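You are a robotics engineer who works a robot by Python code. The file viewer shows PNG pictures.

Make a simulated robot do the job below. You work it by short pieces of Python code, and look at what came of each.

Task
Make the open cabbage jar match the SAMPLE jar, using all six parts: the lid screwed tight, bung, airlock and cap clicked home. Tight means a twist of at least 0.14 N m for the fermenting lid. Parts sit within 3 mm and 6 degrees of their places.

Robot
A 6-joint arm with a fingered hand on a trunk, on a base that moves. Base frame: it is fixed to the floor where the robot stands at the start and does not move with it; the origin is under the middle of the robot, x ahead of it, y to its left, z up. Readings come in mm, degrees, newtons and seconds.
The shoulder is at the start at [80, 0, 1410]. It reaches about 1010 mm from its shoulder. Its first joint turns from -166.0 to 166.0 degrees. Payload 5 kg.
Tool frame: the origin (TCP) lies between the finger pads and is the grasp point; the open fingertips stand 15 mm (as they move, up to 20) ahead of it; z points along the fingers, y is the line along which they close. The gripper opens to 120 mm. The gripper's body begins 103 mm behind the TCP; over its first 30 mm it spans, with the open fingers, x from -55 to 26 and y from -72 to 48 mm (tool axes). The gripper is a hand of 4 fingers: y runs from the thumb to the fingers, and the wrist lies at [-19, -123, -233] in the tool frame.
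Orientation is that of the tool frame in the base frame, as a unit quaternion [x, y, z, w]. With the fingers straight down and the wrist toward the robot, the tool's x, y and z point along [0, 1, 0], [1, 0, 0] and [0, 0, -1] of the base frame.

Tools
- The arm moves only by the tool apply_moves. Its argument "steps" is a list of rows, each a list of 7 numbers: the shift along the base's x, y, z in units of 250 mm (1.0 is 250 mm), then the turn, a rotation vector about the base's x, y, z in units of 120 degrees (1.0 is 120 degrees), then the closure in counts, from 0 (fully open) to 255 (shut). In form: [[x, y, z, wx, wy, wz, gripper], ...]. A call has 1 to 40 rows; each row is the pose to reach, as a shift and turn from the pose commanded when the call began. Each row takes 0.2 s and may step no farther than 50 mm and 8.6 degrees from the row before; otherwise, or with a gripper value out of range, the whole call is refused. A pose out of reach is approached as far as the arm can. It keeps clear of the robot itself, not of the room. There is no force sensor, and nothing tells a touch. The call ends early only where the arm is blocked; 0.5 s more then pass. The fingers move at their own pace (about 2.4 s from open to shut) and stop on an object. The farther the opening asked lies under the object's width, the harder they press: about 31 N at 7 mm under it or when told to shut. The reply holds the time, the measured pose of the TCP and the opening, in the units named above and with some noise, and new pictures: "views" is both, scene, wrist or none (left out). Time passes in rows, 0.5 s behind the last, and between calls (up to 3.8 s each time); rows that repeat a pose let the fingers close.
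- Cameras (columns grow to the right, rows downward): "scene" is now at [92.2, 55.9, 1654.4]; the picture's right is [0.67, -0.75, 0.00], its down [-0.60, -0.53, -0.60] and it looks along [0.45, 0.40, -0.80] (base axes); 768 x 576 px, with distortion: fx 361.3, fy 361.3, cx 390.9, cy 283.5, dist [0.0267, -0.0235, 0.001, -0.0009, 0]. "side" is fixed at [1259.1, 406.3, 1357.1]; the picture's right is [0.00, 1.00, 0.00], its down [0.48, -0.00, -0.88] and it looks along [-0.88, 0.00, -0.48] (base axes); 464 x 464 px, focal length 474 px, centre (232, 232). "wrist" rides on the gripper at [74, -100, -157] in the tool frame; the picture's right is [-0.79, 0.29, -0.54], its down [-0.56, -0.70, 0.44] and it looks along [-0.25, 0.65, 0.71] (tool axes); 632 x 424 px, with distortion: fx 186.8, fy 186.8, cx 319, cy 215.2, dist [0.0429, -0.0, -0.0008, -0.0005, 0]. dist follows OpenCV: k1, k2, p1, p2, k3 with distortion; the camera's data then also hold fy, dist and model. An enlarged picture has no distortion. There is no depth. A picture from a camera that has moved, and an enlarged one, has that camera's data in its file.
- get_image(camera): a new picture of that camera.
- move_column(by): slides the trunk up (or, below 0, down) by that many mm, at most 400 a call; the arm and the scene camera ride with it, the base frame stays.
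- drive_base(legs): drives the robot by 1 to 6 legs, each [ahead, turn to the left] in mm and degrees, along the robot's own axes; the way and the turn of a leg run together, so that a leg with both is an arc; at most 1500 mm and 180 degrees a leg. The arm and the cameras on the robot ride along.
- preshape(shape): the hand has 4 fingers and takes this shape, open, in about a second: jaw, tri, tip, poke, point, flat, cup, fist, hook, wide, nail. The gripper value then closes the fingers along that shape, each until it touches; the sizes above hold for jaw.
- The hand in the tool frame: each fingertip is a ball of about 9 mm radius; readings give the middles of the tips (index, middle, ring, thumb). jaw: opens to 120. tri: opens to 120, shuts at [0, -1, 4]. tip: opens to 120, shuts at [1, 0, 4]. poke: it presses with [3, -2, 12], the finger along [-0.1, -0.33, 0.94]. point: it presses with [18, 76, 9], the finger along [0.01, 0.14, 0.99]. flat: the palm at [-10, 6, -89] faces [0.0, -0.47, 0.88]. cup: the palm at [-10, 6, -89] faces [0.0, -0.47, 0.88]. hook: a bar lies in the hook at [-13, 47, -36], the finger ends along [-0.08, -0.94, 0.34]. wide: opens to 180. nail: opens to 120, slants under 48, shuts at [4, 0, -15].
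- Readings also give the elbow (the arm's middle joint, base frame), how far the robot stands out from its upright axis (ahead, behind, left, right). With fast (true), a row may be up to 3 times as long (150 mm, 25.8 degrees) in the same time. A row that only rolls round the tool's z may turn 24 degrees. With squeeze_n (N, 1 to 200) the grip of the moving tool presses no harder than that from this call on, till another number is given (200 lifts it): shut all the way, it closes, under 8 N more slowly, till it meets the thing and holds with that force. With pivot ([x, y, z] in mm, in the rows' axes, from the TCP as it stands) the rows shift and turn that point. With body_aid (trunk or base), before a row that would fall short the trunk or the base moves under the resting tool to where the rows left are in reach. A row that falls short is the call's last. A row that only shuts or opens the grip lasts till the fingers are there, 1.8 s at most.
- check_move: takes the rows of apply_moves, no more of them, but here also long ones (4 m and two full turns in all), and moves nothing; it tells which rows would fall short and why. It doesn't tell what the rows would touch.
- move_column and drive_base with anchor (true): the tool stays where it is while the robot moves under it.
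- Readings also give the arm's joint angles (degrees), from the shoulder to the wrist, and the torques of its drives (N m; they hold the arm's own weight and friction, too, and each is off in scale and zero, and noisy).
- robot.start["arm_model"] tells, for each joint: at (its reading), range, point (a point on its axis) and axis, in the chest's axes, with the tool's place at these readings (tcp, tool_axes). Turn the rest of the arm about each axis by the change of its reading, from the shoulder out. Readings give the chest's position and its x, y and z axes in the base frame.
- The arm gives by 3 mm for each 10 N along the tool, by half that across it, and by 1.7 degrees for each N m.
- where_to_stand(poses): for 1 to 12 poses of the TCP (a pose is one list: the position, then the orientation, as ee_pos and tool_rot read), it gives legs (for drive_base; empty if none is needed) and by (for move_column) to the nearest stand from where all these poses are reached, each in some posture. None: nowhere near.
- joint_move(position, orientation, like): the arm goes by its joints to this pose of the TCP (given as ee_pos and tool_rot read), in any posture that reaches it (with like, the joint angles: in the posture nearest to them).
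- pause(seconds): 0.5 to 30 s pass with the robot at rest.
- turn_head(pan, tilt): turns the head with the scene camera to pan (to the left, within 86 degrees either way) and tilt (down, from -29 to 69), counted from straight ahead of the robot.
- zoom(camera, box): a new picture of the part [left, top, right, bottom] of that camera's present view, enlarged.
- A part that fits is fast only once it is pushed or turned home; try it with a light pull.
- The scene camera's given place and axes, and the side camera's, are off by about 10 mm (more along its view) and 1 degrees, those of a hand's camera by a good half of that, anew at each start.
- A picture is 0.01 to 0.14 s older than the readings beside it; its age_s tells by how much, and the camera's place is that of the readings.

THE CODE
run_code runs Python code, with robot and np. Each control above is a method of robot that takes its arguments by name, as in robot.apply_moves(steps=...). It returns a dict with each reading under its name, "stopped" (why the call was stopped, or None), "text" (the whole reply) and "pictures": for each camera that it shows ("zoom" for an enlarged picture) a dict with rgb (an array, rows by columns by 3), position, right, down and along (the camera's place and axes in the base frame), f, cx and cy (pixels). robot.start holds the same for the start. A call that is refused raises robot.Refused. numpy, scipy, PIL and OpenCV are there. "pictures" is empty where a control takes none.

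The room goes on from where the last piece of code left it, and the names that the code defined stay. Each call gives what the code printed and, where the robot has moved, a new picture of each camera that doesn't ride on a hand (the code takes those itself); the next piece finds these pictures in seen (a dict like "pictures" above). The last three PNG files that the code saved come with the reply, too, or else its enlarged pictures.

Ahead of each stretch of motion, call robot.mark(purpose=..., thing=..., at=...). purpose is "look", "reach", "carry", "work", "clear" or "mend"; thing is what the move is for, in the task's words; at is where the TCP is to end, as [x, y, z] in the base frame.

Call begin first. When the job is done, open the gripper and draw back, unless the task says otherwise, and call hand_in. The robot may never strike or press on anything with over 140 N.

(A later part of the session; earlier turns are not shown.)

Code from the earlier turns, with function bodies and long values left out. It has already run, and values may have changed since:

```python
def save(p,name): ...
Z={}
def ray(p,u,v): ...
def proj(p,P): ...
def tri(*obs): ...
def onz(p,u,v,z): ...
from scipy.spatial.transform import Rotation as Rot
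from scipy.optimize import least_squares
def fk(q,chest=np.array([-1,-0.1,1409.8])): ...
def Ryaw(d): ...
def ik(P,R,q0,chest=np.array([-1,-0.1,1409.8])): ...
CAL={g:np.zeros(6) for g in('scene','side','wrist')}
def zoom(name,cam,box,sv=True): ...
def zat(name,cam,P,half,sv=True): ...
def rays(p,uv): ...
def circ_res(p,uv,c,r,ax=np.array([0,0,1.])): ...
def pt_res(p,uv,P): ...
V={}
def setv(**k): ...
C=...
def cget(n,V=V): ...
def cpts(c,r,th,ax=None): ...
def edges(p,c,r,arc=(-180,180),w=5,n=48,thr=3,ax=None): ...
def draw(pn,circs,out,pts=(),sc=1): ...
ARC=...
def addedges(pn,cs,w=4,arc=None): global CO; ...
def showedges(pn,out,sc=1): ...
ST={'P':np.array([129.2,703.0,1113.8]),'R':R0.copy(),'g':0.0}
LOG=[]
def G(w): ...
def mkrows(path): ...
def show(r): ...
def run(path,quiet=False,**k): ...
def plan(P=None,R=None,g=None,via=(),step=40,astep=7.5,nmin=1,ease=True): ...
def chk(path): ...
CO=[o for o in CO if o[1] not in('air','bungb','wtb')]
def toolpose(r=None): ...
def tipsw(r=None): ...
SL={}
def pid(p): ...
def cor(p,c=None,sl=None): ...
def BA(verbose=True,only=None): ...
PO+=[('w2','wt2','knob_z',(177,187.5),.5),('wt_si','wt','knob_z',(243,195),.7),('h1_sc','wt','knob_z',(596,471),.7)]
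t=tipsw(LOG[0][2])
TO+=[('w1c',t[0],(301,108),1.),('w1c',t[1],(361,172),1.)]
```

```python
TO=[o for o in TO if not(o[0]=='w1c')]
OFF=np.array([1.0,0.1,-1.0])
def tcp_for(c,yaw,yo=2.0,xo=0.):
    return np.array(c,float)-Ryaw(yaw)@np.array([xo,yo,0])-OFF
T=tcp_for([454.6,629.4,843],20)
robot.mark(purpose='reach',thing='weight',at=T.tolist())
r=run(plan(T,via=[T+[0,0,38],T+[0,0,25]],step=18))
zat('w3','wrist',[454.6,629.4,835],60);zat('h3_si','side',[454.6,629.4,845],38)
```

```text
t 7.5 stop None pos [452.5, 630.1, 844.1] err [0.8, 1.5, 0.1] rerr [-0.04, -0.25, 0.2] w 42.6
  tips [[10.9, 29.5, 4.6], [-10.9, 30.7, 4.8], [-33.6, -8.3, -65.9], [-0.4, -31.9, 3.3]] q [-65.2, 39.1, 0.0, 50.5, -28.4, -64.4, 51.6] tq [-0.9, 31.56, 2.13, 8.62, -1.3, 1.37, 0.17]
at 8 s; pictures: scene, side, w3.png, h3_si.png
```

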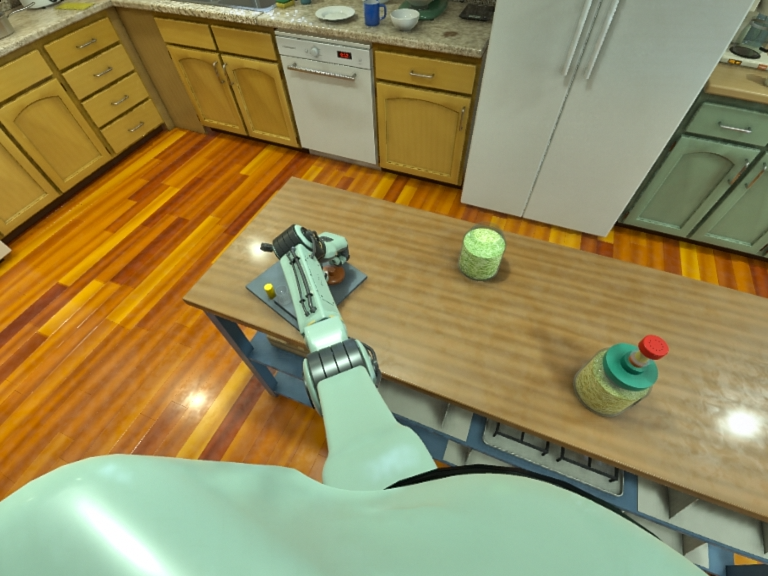

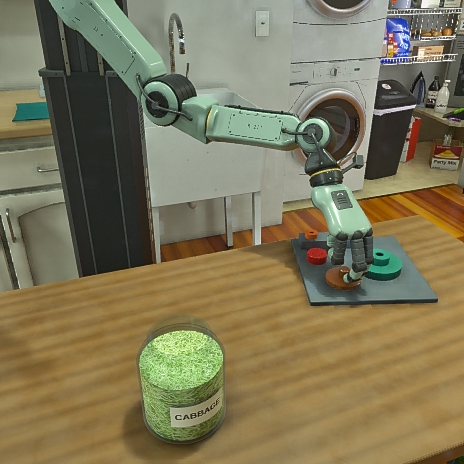

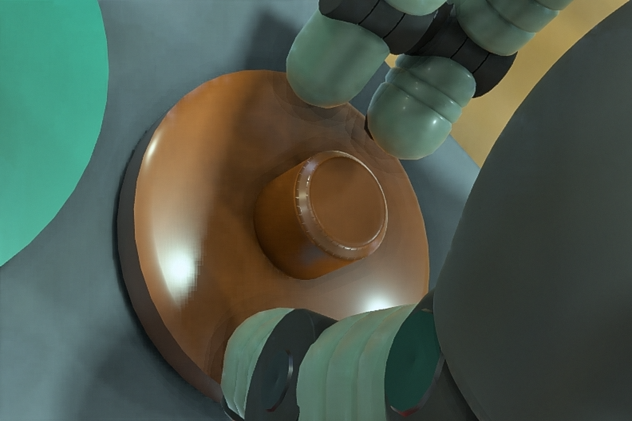

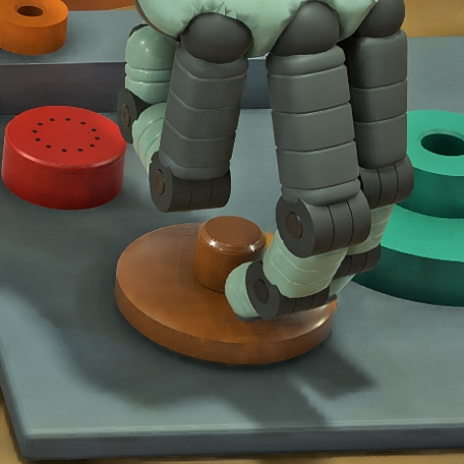

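```python
PO+=[('w3','wt2','knob_z',(345,201),.5)]
addedges('w3',['knobb2'],4)
r=run([(ST['P'],ST['R'],255)],squeeze_n=15)
zat('w4','wrist',[454.6,629.4,835],60);zat('h4_si','side',[454.6,629.4,845],38)
draw('w4',['knobb2','wtt2','knob2'],'a.png',proj(cor(Z['w4']),tipsw()),sc=2)
```

```text
t 9.4 stop None pos [452.5, 629.7, 844.2] err [0.8, 1.1, 0.2] rerr [-0.04, -0.25, 0.2] w 13.0
  tips [[12.2, 11.5, 5.6], [-11.2, 15.2, 4.2], [-32.8, -8.0, -70.8], [-0.3, -17.7, 3.0]] q [-65.2, 39.0, 0.0, 50.7, -28.4, -64.4, 51.7] tq [-1.24, 31.55, 2.2, 8.51, -1.29, 1.32, 0.19]
at 9 s; pictures: scene, side, w4.png, h4_si.png, a.png
```

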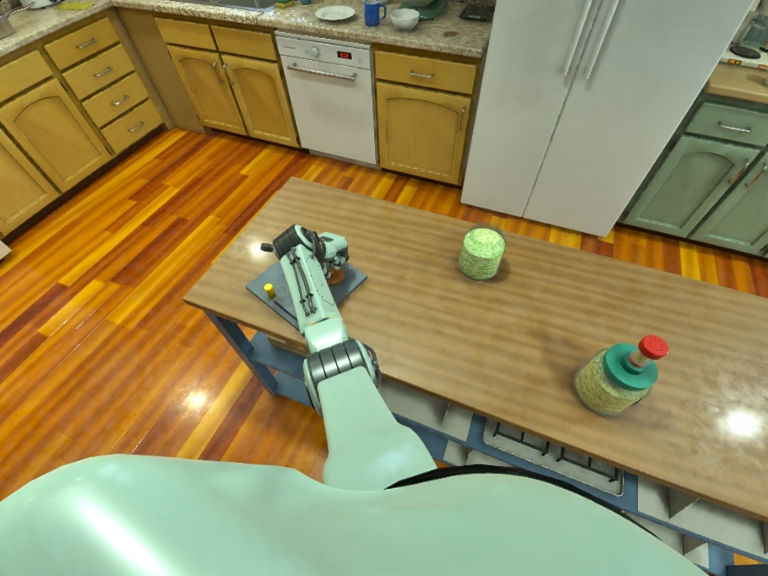

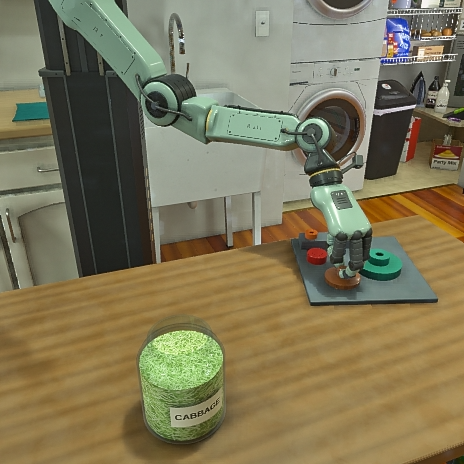

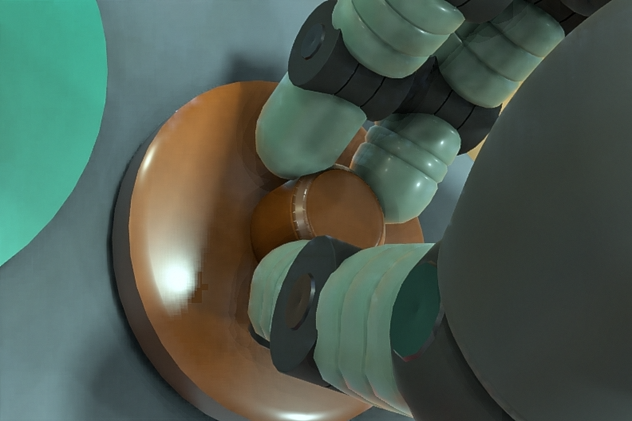

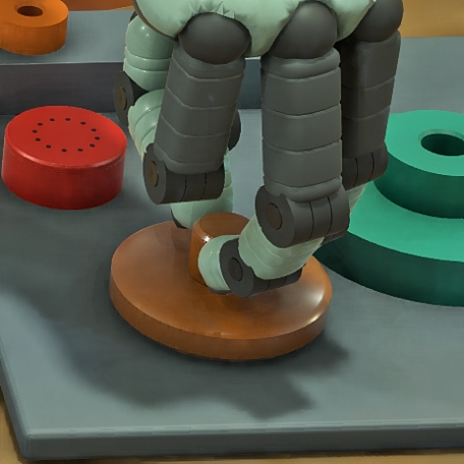

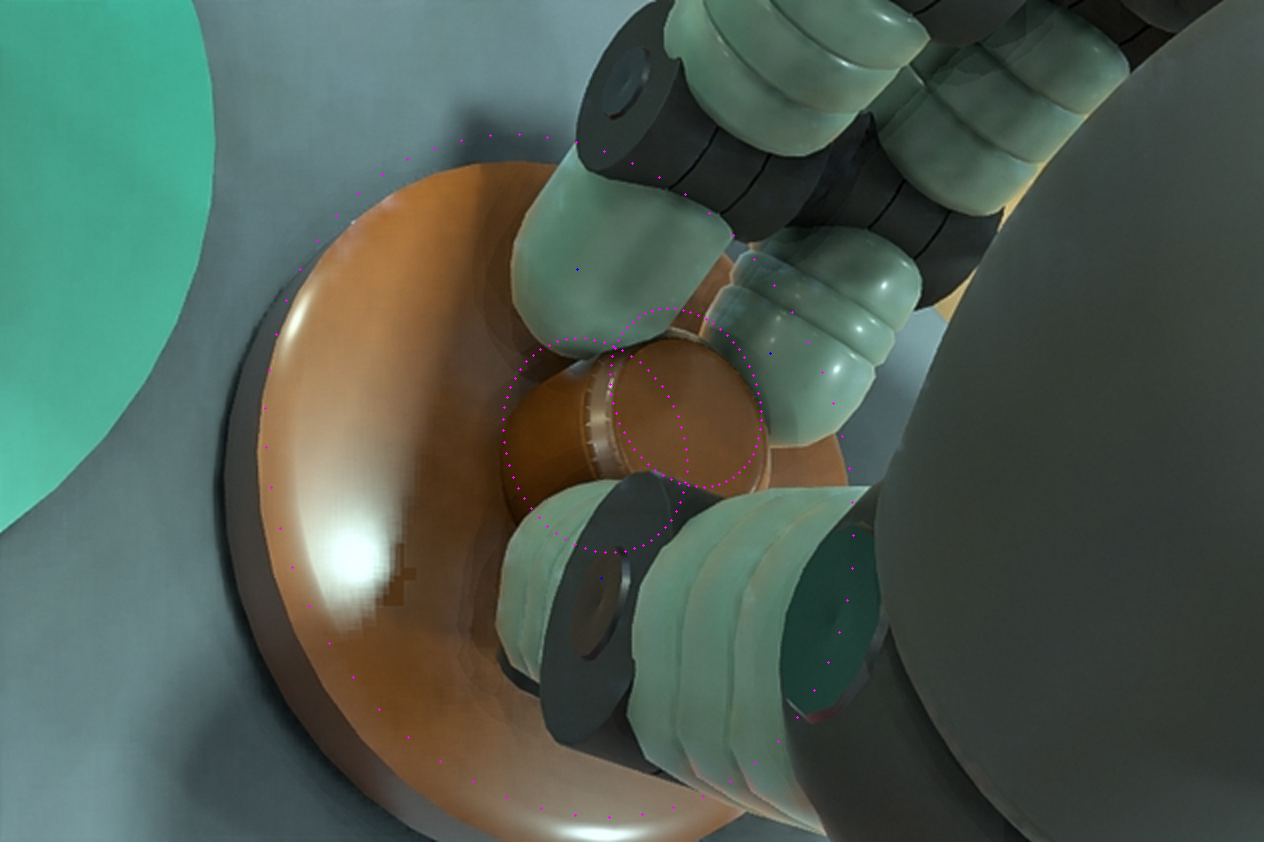

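```python
T=np.array([775.5,336,1000.])
robot.mark(purpose='carry',thing='weight',at=[775.5,336,936])
pa=plan(T,via=[ST['P']+[0,0,110],[620,480,1040],[770,340,1050]],step=42)
r=run(pa)
zat('w5','wrist',[776,336,950],85);zat('h5_si','side',[776,336,960],55);zat('h5_sc','scene',[776,336,960],64)
```

```text
t 13.1 stop None pos [776.4, 336.4, 999.2] err [0.9, 0.4, -0.8] rerr [-0.09, 0.07, 0.04] w 11.8
  tips [[12.2, 11.5, 5.6], [-11.2, 15.2, 4.2], [-33.1, -5.3, -77.8], [-0.3, -17.7, 3.0]] q [-25.1, 45.3, 0.0, 64.9, -3.2, -73.4, 4.9] tq [-1.75, 34.77, 2.03, 9.65, -0.34, 1.99, 0.2]
at 13 s; pictures: scene, side, w5.png, h5_si.png, h5_sc.png
```

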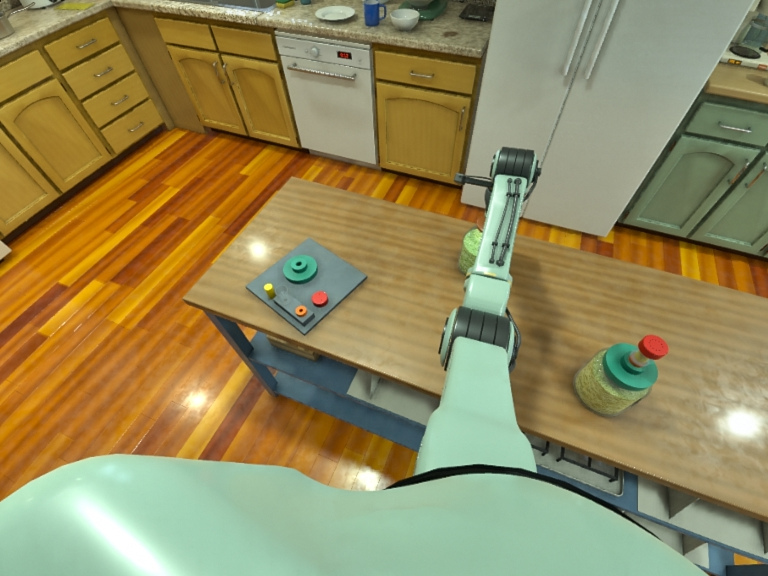

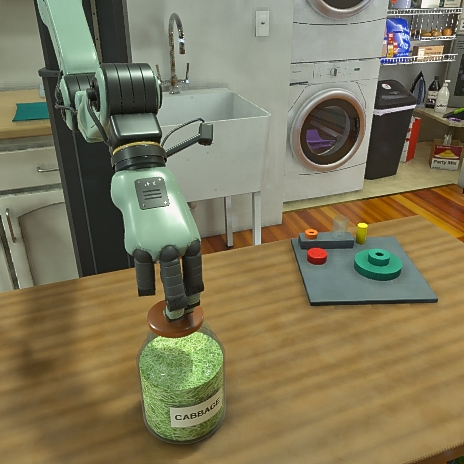

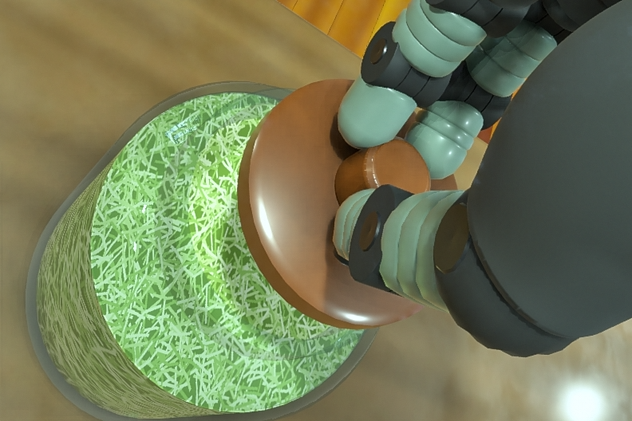

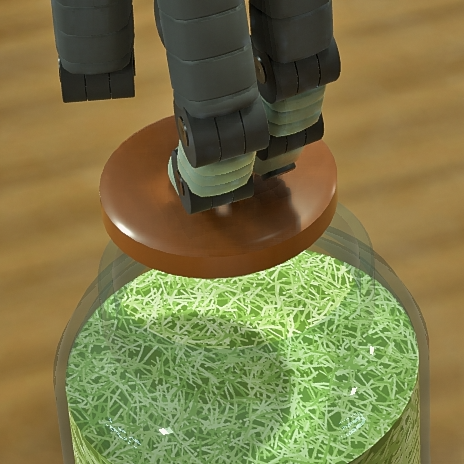

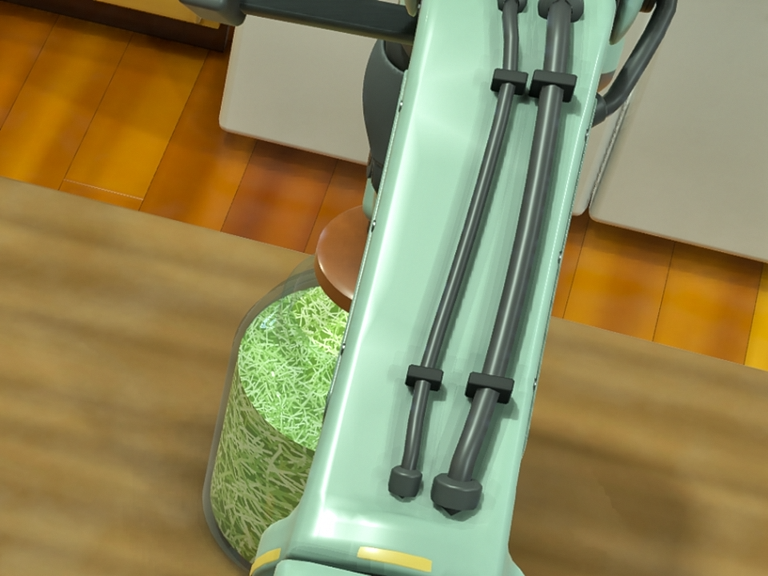

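```python
for w in(8,3):
    addedges('w5',['cab'],w,arc=(-110,110));addedges('h5_si',['cab'],w,arc=(60,110));s=BA(verbose=w==3,only=['jar','cab','mouth','tray','lid','wt'])
def axis(t): a=np.array([np.tan(np.radians(t[0])),np.tan(np.radians(t[1])),1]);return a/np.linalg.norm(a)
def fitpart(c0,specs,t0=(0,0),ws=(10,5,3),tsig=5,out=None,psig=(20,20,20),manual=(),sc=2):
    # specs: (pic, dz, r, arc) ; manual: (pic,dz,r,uv list)
    x=np.r_[c0,t0].astype(float);x00=x.copy();P={s[0]:cor(Z[s[0]]) for s in list(specs)+list(manual)}
    for w in ws:
        a=axis(x[3:]);E=[(pn,dz,r,edges(P[pn],x[:3]+a*dz,r,arc=arc,w=w,n=30,ax=a)) for pn,dz,r,arc in specs];E=[e for e in E if len(e[3])>2]+[(a_,b_,c_,np.array(d_,float)) for a_,b_,c_,d_ in manual]
        def f(x):
            a=axis(x[3:]);r_=[]
            for pn,dz,r,uv in E:
                r_.append(circ_res(P[pn],uv,x[:3]+a*dz,r,a)/.25*np.sqrt(min(1,10/len(uv))) if r>0 else pt_res(P[pn],uv,x[:3]+a*dz)/.15)
            return np.concatenate(r_+[(x[:3]-x00[:3])/psig,(x[3:]-x00[3:])/tsig])
        s=least_squares(f,x,loss='soft_l1',f_scale=.7);x=s.x
    a=axis(x[3:]);sd=np.sqrt(np.diag(np.linalg.inv(s.jac.T@s.jac)))
    print('part',np.round(x,2).tolist(),'sd',np.round(sd,2).tolist(),'rms',[(pn,round(float(np.sqrt(np.mean(circ_res(P[pn],uv,x[:3]+a*dz,r,a)**2))),2)) for pn,dz,r,uv in E if r>0])
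    if out:
        for pn in P: draw(pn,[(x[:3]+a*dz,r,a) for q,dz,r,_ in E if q==pn],'f_'+pn+'.png',np.concatenate([e[3] for e in E if e[0]==pn]),sc=sc if Z[pn]['grp']!='scene' else 1)
    return x
P,R=toolpose();c0=P+R@np.array([0,-1.5,29.3])
xw=fitpart(c0,[('w5',10.5,36.1,(80,130)),('w5',.5,36.1,(-65,65)),('h5_si',.5,36.1,(-65,65)),('h5_si',10.5,36.1,(100,160)),('h5_si',10.5,36.1,(230,260)),('w5',13.4,11.3,(-70,20))],out=1)
print('in tool',R.T@(xw[:3]-P))
draw('w5',['cab','mouth','mouthi'],'a.png',sc=2)
```

```text
pt z1 cmp 1.5
  pt z3 cmp 1.01
  pt tray_w cmp 1.19
  pt z1 cmm 1.07
  pt z3 cmm 1.18
  pt w1c wt 1.08
  pt tray_w b4 1.65
  circ jar_sc cab 36 0.36
  circ mouth_si cab 36 0.48
  circ h2_si cap 29 0.44
  circ w5 cab 36 0.4
  tip w2 1.05
  tip w2 1.31
  tip h2_si 1.58
  tip h2_sc 1.12
{'scene': [2.1, 2.98, 5.86, -0.25, -0.98, -0.07], 'side': [6.78, -4.42, -4.38, 0.03, -0.66, -0.24], 'wrist': [-2.19, -0.63, 4.21, -0.41, -0.34, -0.29]}
{'cab_r': 56.5, 'cab_z': 906.3, 'jar_x': 775.9, 'jar_y': 337.4, 'lid_r': 48.5, 'lid_x': 404.4, 'lid_y': 711.3, 'mouth_r': 42.8, 'mouth_z': 946.9, 'tray_z': 814.7, 'wt_r': 36.0, 'wt_x': 470.2, 'wt_y': 602.5}
part [775.9, 334.34, 971.0, -1.62, 0.35] sd [0.14, 0.08, 0.12, 0.29, 0.28] rms [('w5', 0.33), ('w5', 0.46), ('h5_si', 0.24), ('h5_si', 0.58), ('h5_si', 0.08), ('w5', 0.37)]
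in tool [-1.7 -1.1 28.2]
at 13 s; pictures: f_w5.png, f_h5_si.png, a.png
```

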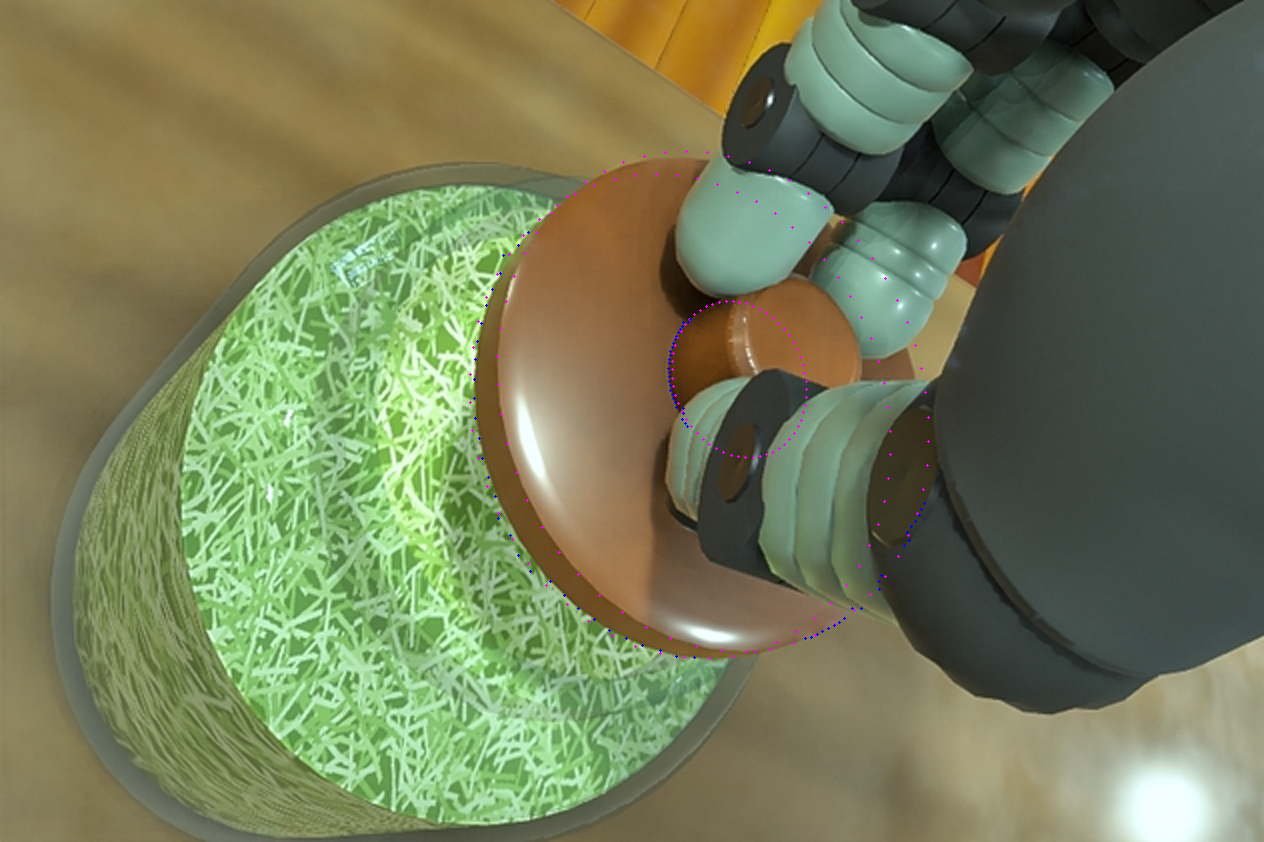

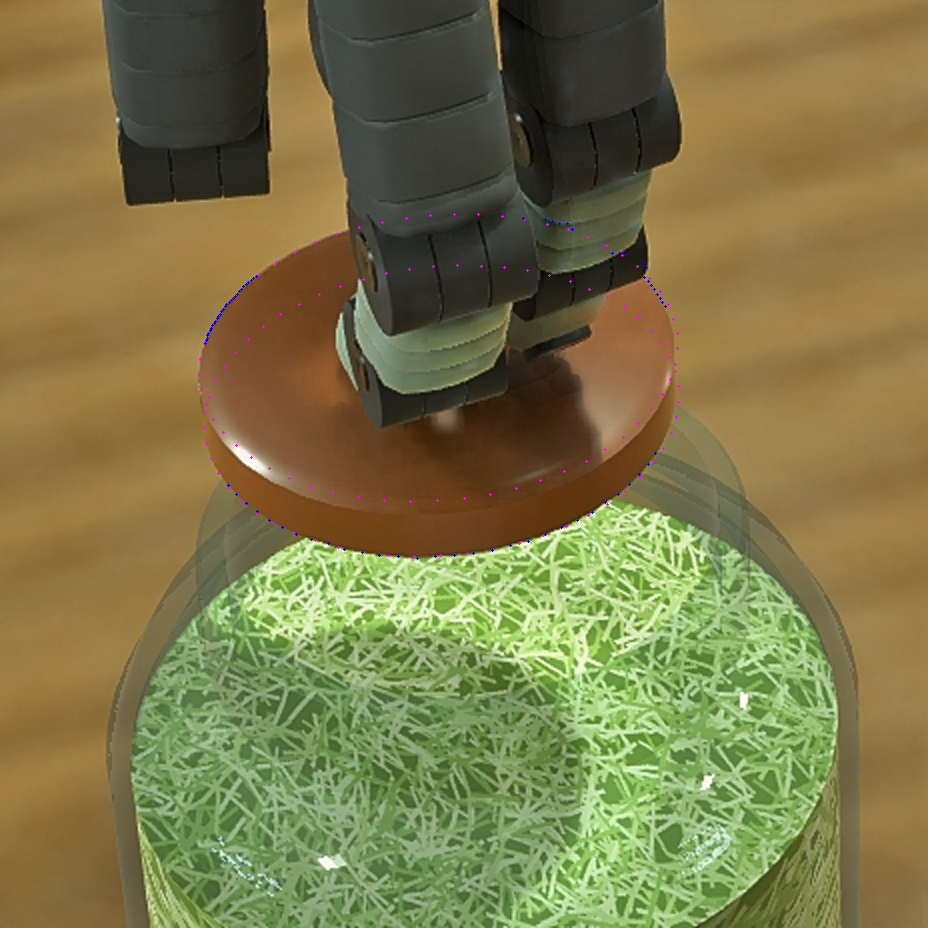

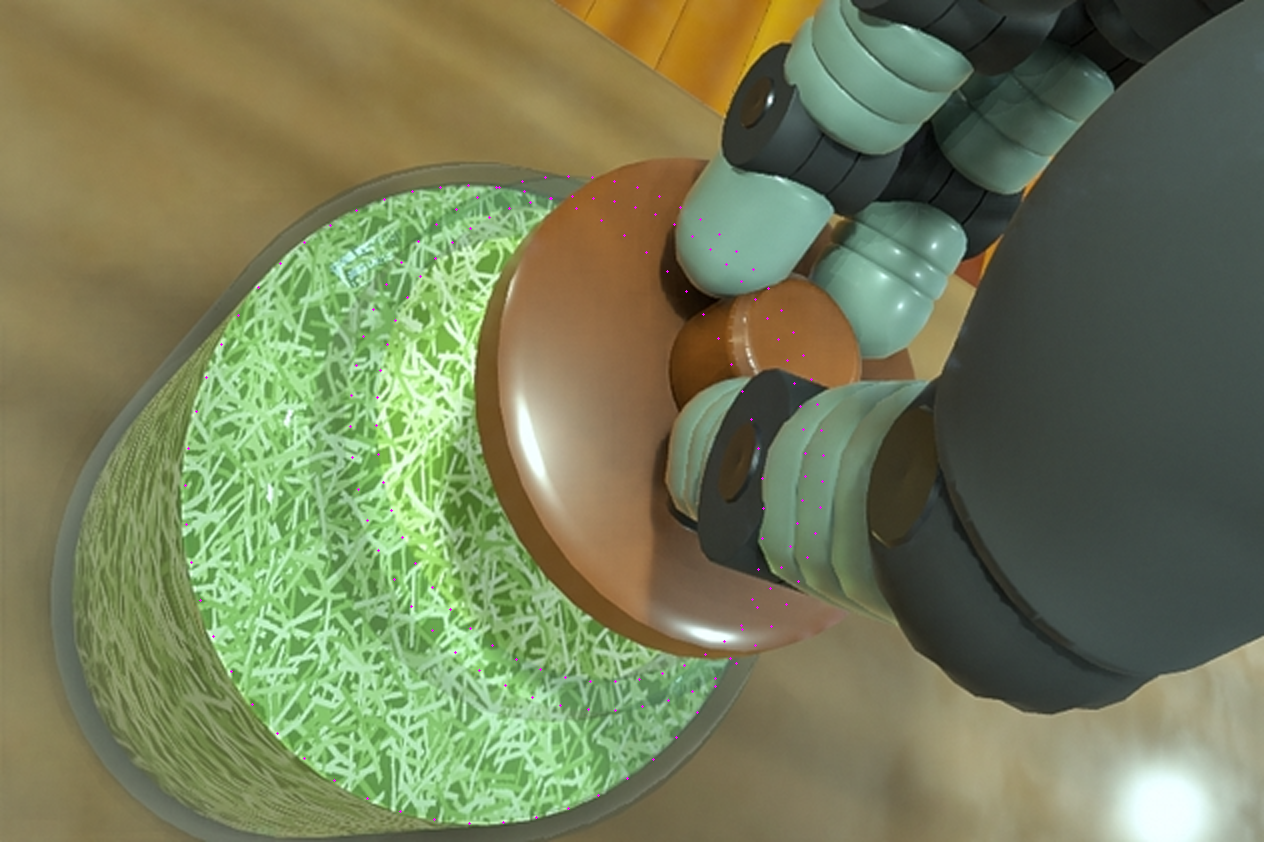

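```python
def intool(pn,r):
    p=cor(Z[pn]);P,R=toolpose(r);q=dict(p);q['position']=R.T@(p['position']-P)
    for k in('right','down','along'): q[k]=R.T@p[k]
    return q
r4=LOG[-2][2];r5=LOG[-1][2]
a=intool('h4_si',r4);b=intool('h5_si',r5);c=intool('w5',r5)
print('mid DIP cap',tri((a,235,270),(b,183,187.5)));print('mid PIP cap',tri((a,274,215),(b,184,132)))
for nm,uv in [('idx DIP cap',(380,50)),('thumb IP cap',(370,230))]:
    o,d=ray(c,*uv)
    print(nm,[np.round(o+d*(x-o[0])/d[0],1).tolist() for x in (10,14,18,22,26)])
zat('h5b_si','side',[790,336,1005],38);zat('w5b','wrist',[795,340,1010],55)
```

```text
mid DIP cap (array([-18.6,  30.8,  -6.8]), [0.620497434994534, 0.6204974349945572])
mid PIP cap (array([-20. ,  48.8, -38.9]), [0.19772407139549206, 0.19772407139555154])
idx DIP cap [[10.0, 46.8, 19.1], [14.0, 37.9, 8.4], [18.0, 29.0, -2.2], [22.0, 20.1, -12.9], [26.0, 11.2, -23.6]]
thumb IP cap [[10.0, -29.1, -18.2], [14.0, -33.3, -26.5], [18.0, -37.5, -34.9], [22.0, -41.7, -43.2], [26.0, -45.9, -51.6]]
at 13 s; pictures: h5b_si.png, w5b.png
```

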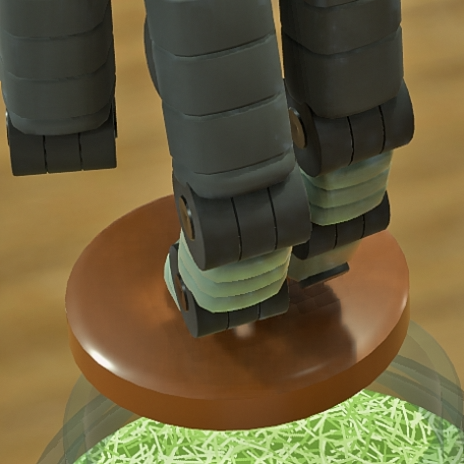

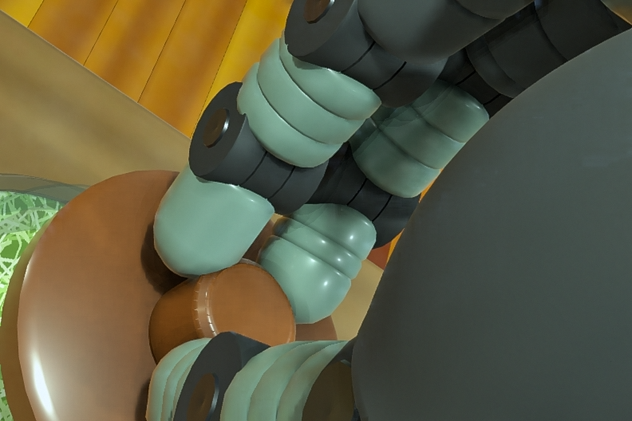

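```python
def rot_about(Rd,piv,P=None,R=None):
    P=ST['P'] if P is None else P;R=ST['R'] if R is None else R
    return piv+Rd@(P-piv),Rd@R
JAR=np.array([V['jar_x'],V['jar_y']])
Rd=Rot.from_rotvec(-np.radians(3)*ST['R'][:,0]).as_matrix()
P1,R1=rot_about(Rd,xw[:3]);P1=P1+np.r_[JAR,920.]-xw[:3]
Pa=ST['P']+np.r_[JAR-xw[:2],-14]
pa=plan(Pa,step=14,ease=False);n=5
for i in range(1,n+1):
    s=[.22,.5,.76,.93,1][i-1];Ri=Rot.from_rotvec(-np.radians(3*s)*ST['R'][:,0]).as_matrix();Pi,Rr=rot_about(Ri,xw[:3])
    pa.append((Pi+np.r_[JAR,957+(920-957)*s]-xw[:3],Rr,255))
r=run(pa)
zat('w6','wrist',[776,336,935],85);zat('h6_si','side',[776,337,935],50)
```

```text
t 14.9 stop None pos [774.7, 339.6, 948.2] err [0.6, 1.0, -0.8] rerr [-0.01, -0.13, 0.04] w 11.8
  tips [[12.2, 11.5, 5.6], [-11.2, 15.2, 4.2], [-33.1, -5.3, -77.8], [-0.3, -17.7, 3.0]] q [-25.5, 41.1, 0.0, 63.1, -3.9, -64.2, 5.9] tq [-1.19, 34.12, 2.19, 9.23, -0.14, 1.94, 0.09]
at 15 s; pictures: scene, side, w6.png, h6_si.png
```

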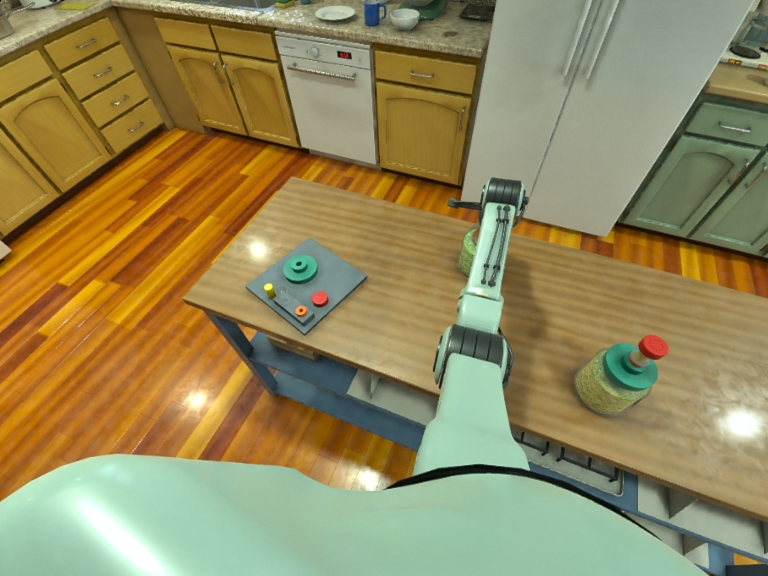

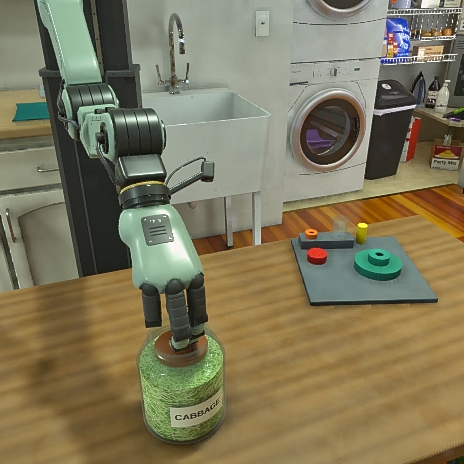

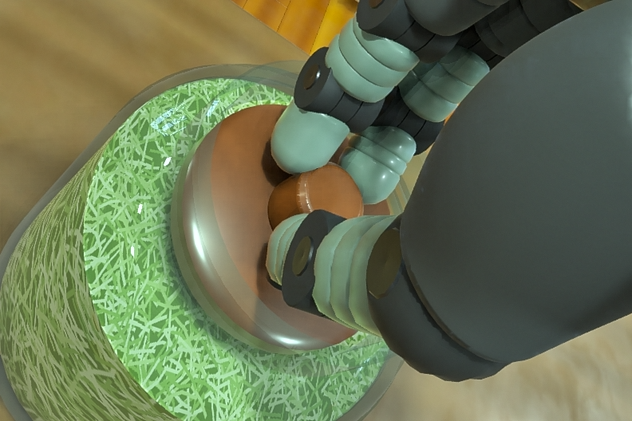

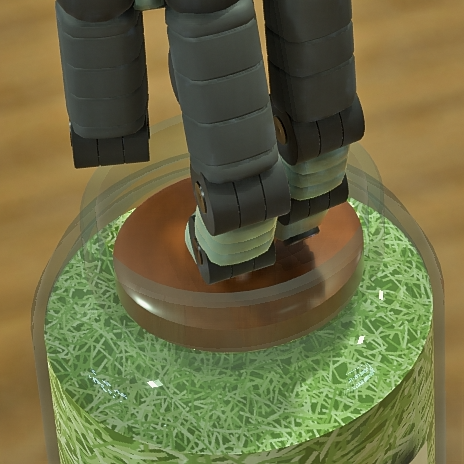

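```python
addedges('h6_si',['mouthi'],5,arc=(-35,40));addedges('h6_si',['mouth'],4,arc=(-25,30));addedges('w6',['mouthi'],4,arc=(-50,25));addedges('w6',['cab'],4,arc=(-110,50));addedges('w6',['mouth'],4,arc=(-40,20))
s=BA(only=['jar','cab','mouth','mouthi'])
P,R=toolpose();c0=P+R@np.array([-1.7,-1.1,28.2])
xw=fitpart(c0,[('w6',.5,36.1,(-65,30)),('w6',10.5,36.1,(-125,-90)),('h6_si',.5,36.1,(-65,65)),('h6_si',10.5,36.1,(95,120)),('h6_si',10.5,36.1,(230,265)),('w6',13.4,11.3,(-70,0))],t0=(-4.4,-.7),ws=(4,3))
showedges('h6_si','a.png',2);showedges('w6','b.png',2)
```

```text
pt z1 cmp 1.48
  pt z3 cmp 1.03
  pt tray_w cmp 1.16
  pt z1 cmm 1.08
  pt z3 cmm 1.15
  pt w1c wt 1.07
  pt tray_w b4 1.68
  circ jar_sc cab 36 0.36
  circ mouth_si cab 36 0.49
  circ h2_si cap 29 0.44
  circ w5 cab 36 0.4
  tip w2 1.03
  tip w2 1.33
  tip h2_si 1.63
  tip h2_sc 1.16
{'scene': [2.36, 3.09, 6.35, -0.25, -1.01, -0.05], 'side': [6.56, -4.07, -3.98, 0.04, -0.64, -0.26], 'wrist': [-2.09, -0.63, 4.3, -0.4, -0.36, -0.26]}
{'cab_r': 56.5, 'cab_z': 906.1, 'jar_x': 775.7, 'jar_y': 337.5, 'mouth_r': 42.9, 'mouth_z': 946.6, 'mouthi_r': 37.9}
part [774.84, 338.22, 918.83, -4.61, -1.62] sd [0.12, 0.06, 0.1, 0.32, 0.28] rms [('w6', 0.43), ('w6', 0.29), ('h6_si', 0.41), ('h6_si', 0.2), ('h6_si', 0.3), ('w6', 0.22)]
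at 15 s; pictures: a.png, b.png
```

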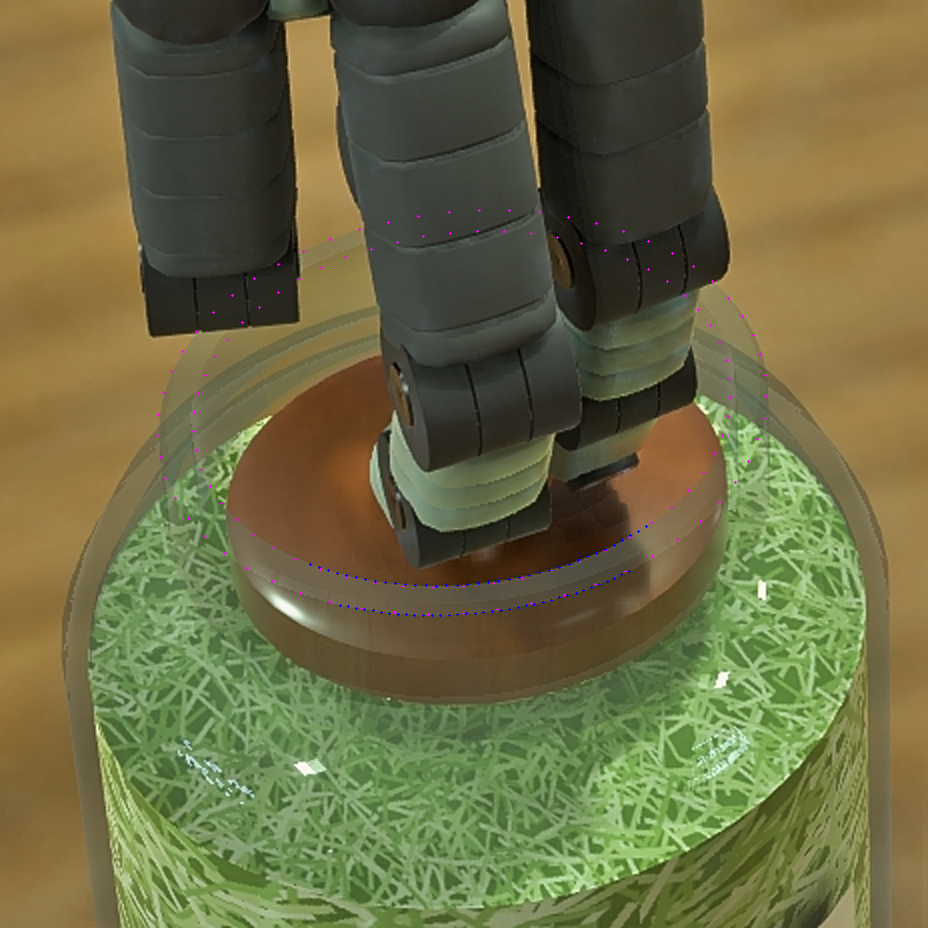

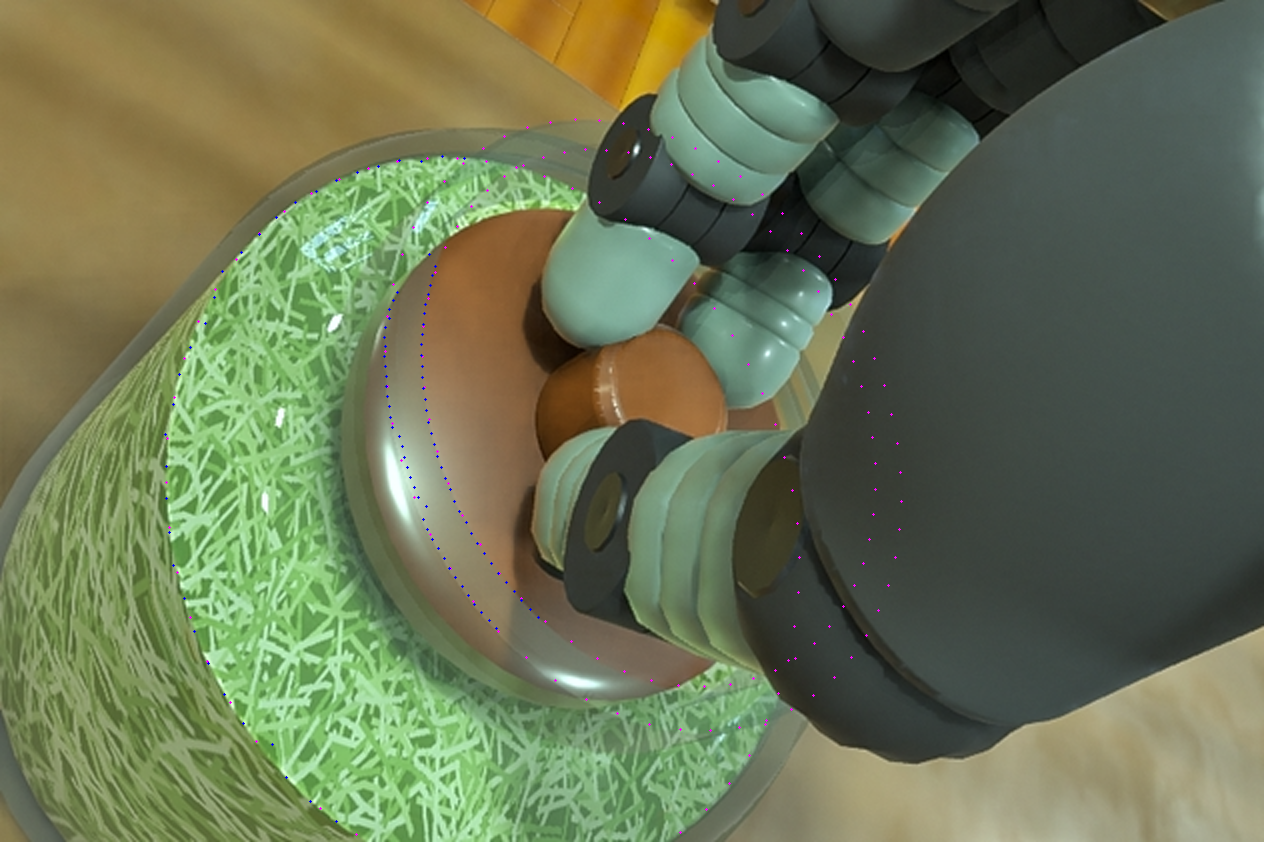

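```python
robot.mark(purpose='clear',thing='weight',at=[775,338,985])
P=ST['P']+[.5,-.6,0];R=ST['R']
pa=[(P,R,255),(P,R,G(24)),(P,R,G(24)),(P+[0,0,4],R,G(24)),(P+[0,0,16],R,G(24)),(P+[0,0,35],R,G(28))]
r=run(pa)
zat('w7','wrist',[776,336,925],75);zat('h7_si','side',[776,337,925],50)
xw=fitpart([775.7,337.5,906.1],[('w7',.5,36.1,(-65,30)),('w7',10.5,36.1,(-150,-90)),('h7_si',.5,36.1,(-65,65)),('h7_si',10.5,36.1,(95,150)),('h7_si',10.5,36.1,(210,265)),('w7',13.4,11.3,(-70,70))],ws=(10,5,3),out=1)
```

```text
t 17.3 stop None pos [773.9, 337.8, 983.4] err [-0.7, -0.2, -0.6] rerr [-0.01, -0.13, 0.04] w 26.0
  tips [[12.0, 23.4, 5.1], [-10.9, 22.8, 5.2], [-32.2, -7.6, -66.4], [0.5, -25.1, 4.1]] q [-25.4, 42.0, 0.0, 67.3, -3.6, -69.4, 5.4] tq [-1.13, 33.63, 2.46, 8.51, -0.31, 1.84, 0.15]
part [774.29, 336.84, 905.53, 2.09, -1.07] sd [0.08, 0.07, 0.1, 0.26, 0.32] rms [('w7', 0.38), ('w7', 0.38), ('h7_si', 0.36), ('h7_si', 0.26), ('h7_si', 0.16), ('w7', 0.28)]
at 17 s; pictures: scene, side, h7_si.png, f_w7.png, f_h7_si.png
```

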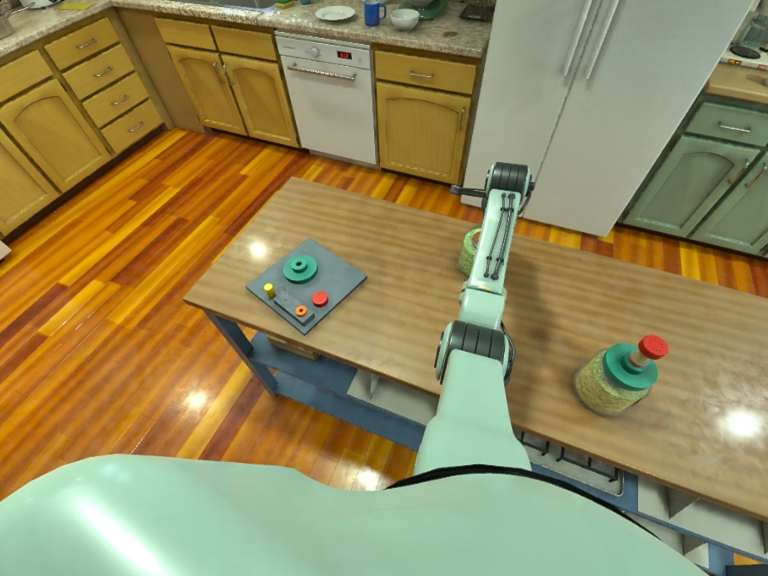

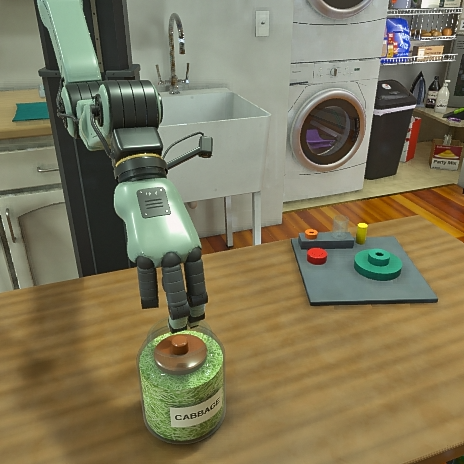

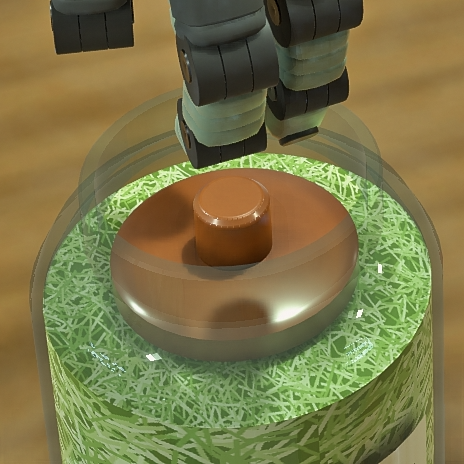

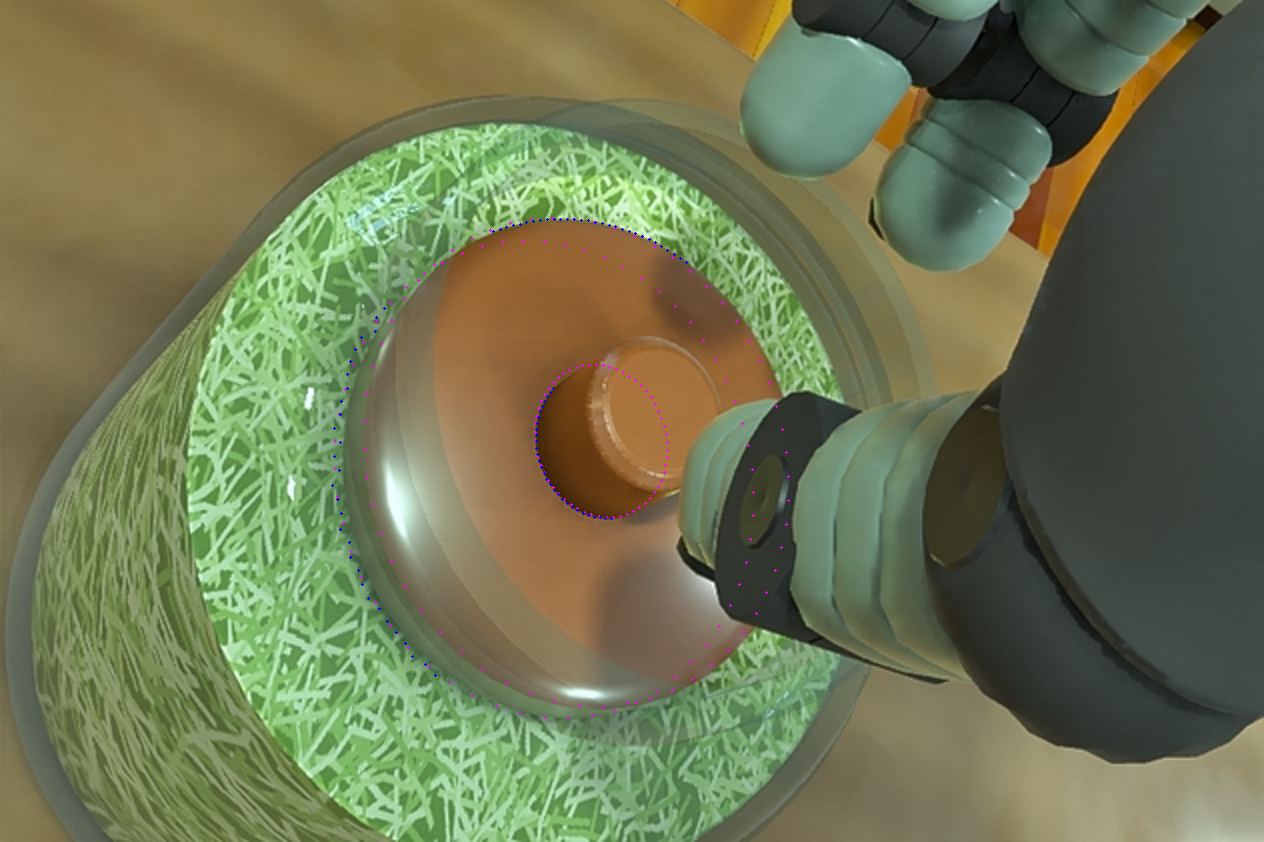

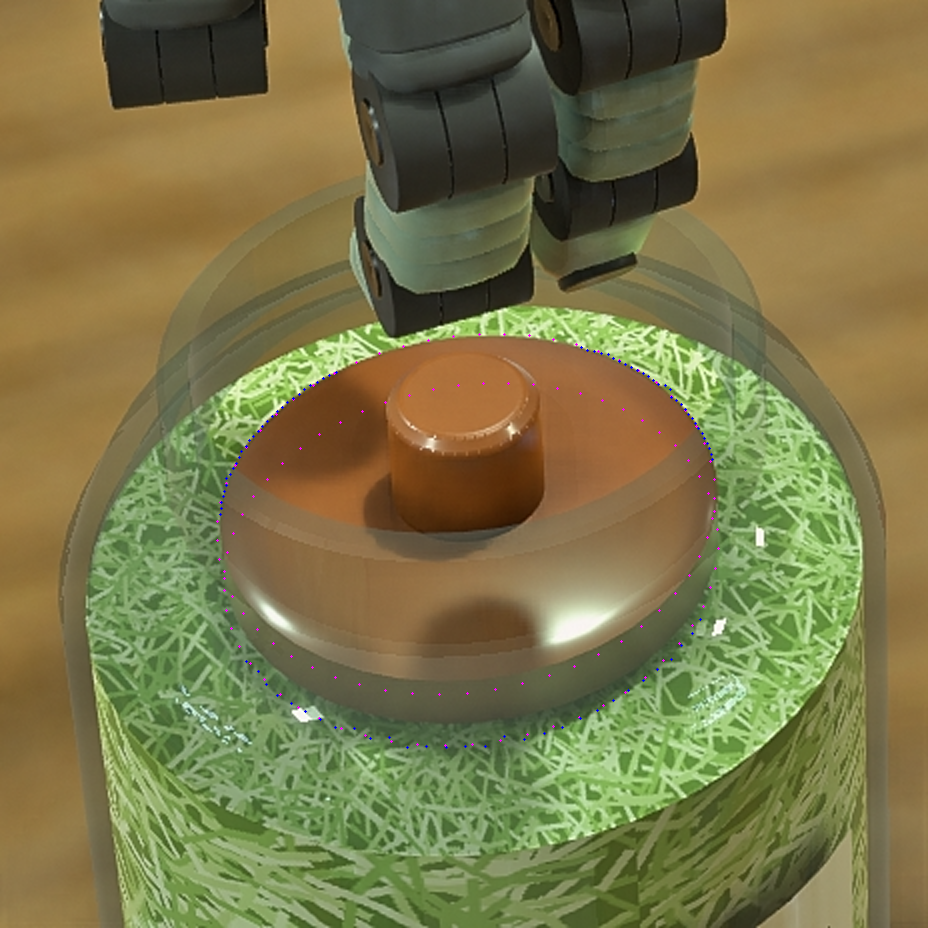

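```python
addedges('w7',['cab'],4,arc=(-170,50));addedges('w7',['mouthi'],4,arc=(-50,25));addedges('w7',['mouth'],4,arc=(-170,-110));addedges('h7_si',['cab'],4,arc=(-150,150))
s=BA(verbose=False);print({k:round(V[k],2) for k in('jar_x','jar_y','cab_z','mouth_z','mouth_r','mouthi_r')})
xw=fitpart([774,337,906.1],[('w7',10.5,36.1,(-150,-90)),('h7_si',10.5,36.1,(95,150)),('h7_si',10.5,36.1,(210,265)),('w7',13.4,11.3,(-70,70))],ws=(5,3),tsig=.3,manual=[('w7',30.1,0,[(330,206)]),('h7_si',30.1,0,[(232,199)])],out=1)
print(tri((cor(Z['w7']),330,206),(cor(Z['h7_si']),232,199)))
```

```text
{'jar_x': 775.57, 'jar_y': 337.48, 'cab_z': 906.01, 'mouth_z': 946.46, 'mouth_r': 42.95, 'mouthi_r': 37.97}
part [774.67, 336.89, 906.41, 0.27, -0.67] sd [0.07, 0.07, 0.1, 0.27, 0.3] rms [('w7', 0.13), ('h7_si', 0.19), ('h7_si', 0.17), ('w7', 0.13)]
(array([774.7, 336.8, 936.2]), [0.596964273291832, 0.5969642732918053])
at 17 s; pictures: f_w7.png, f_h7_si.png
```

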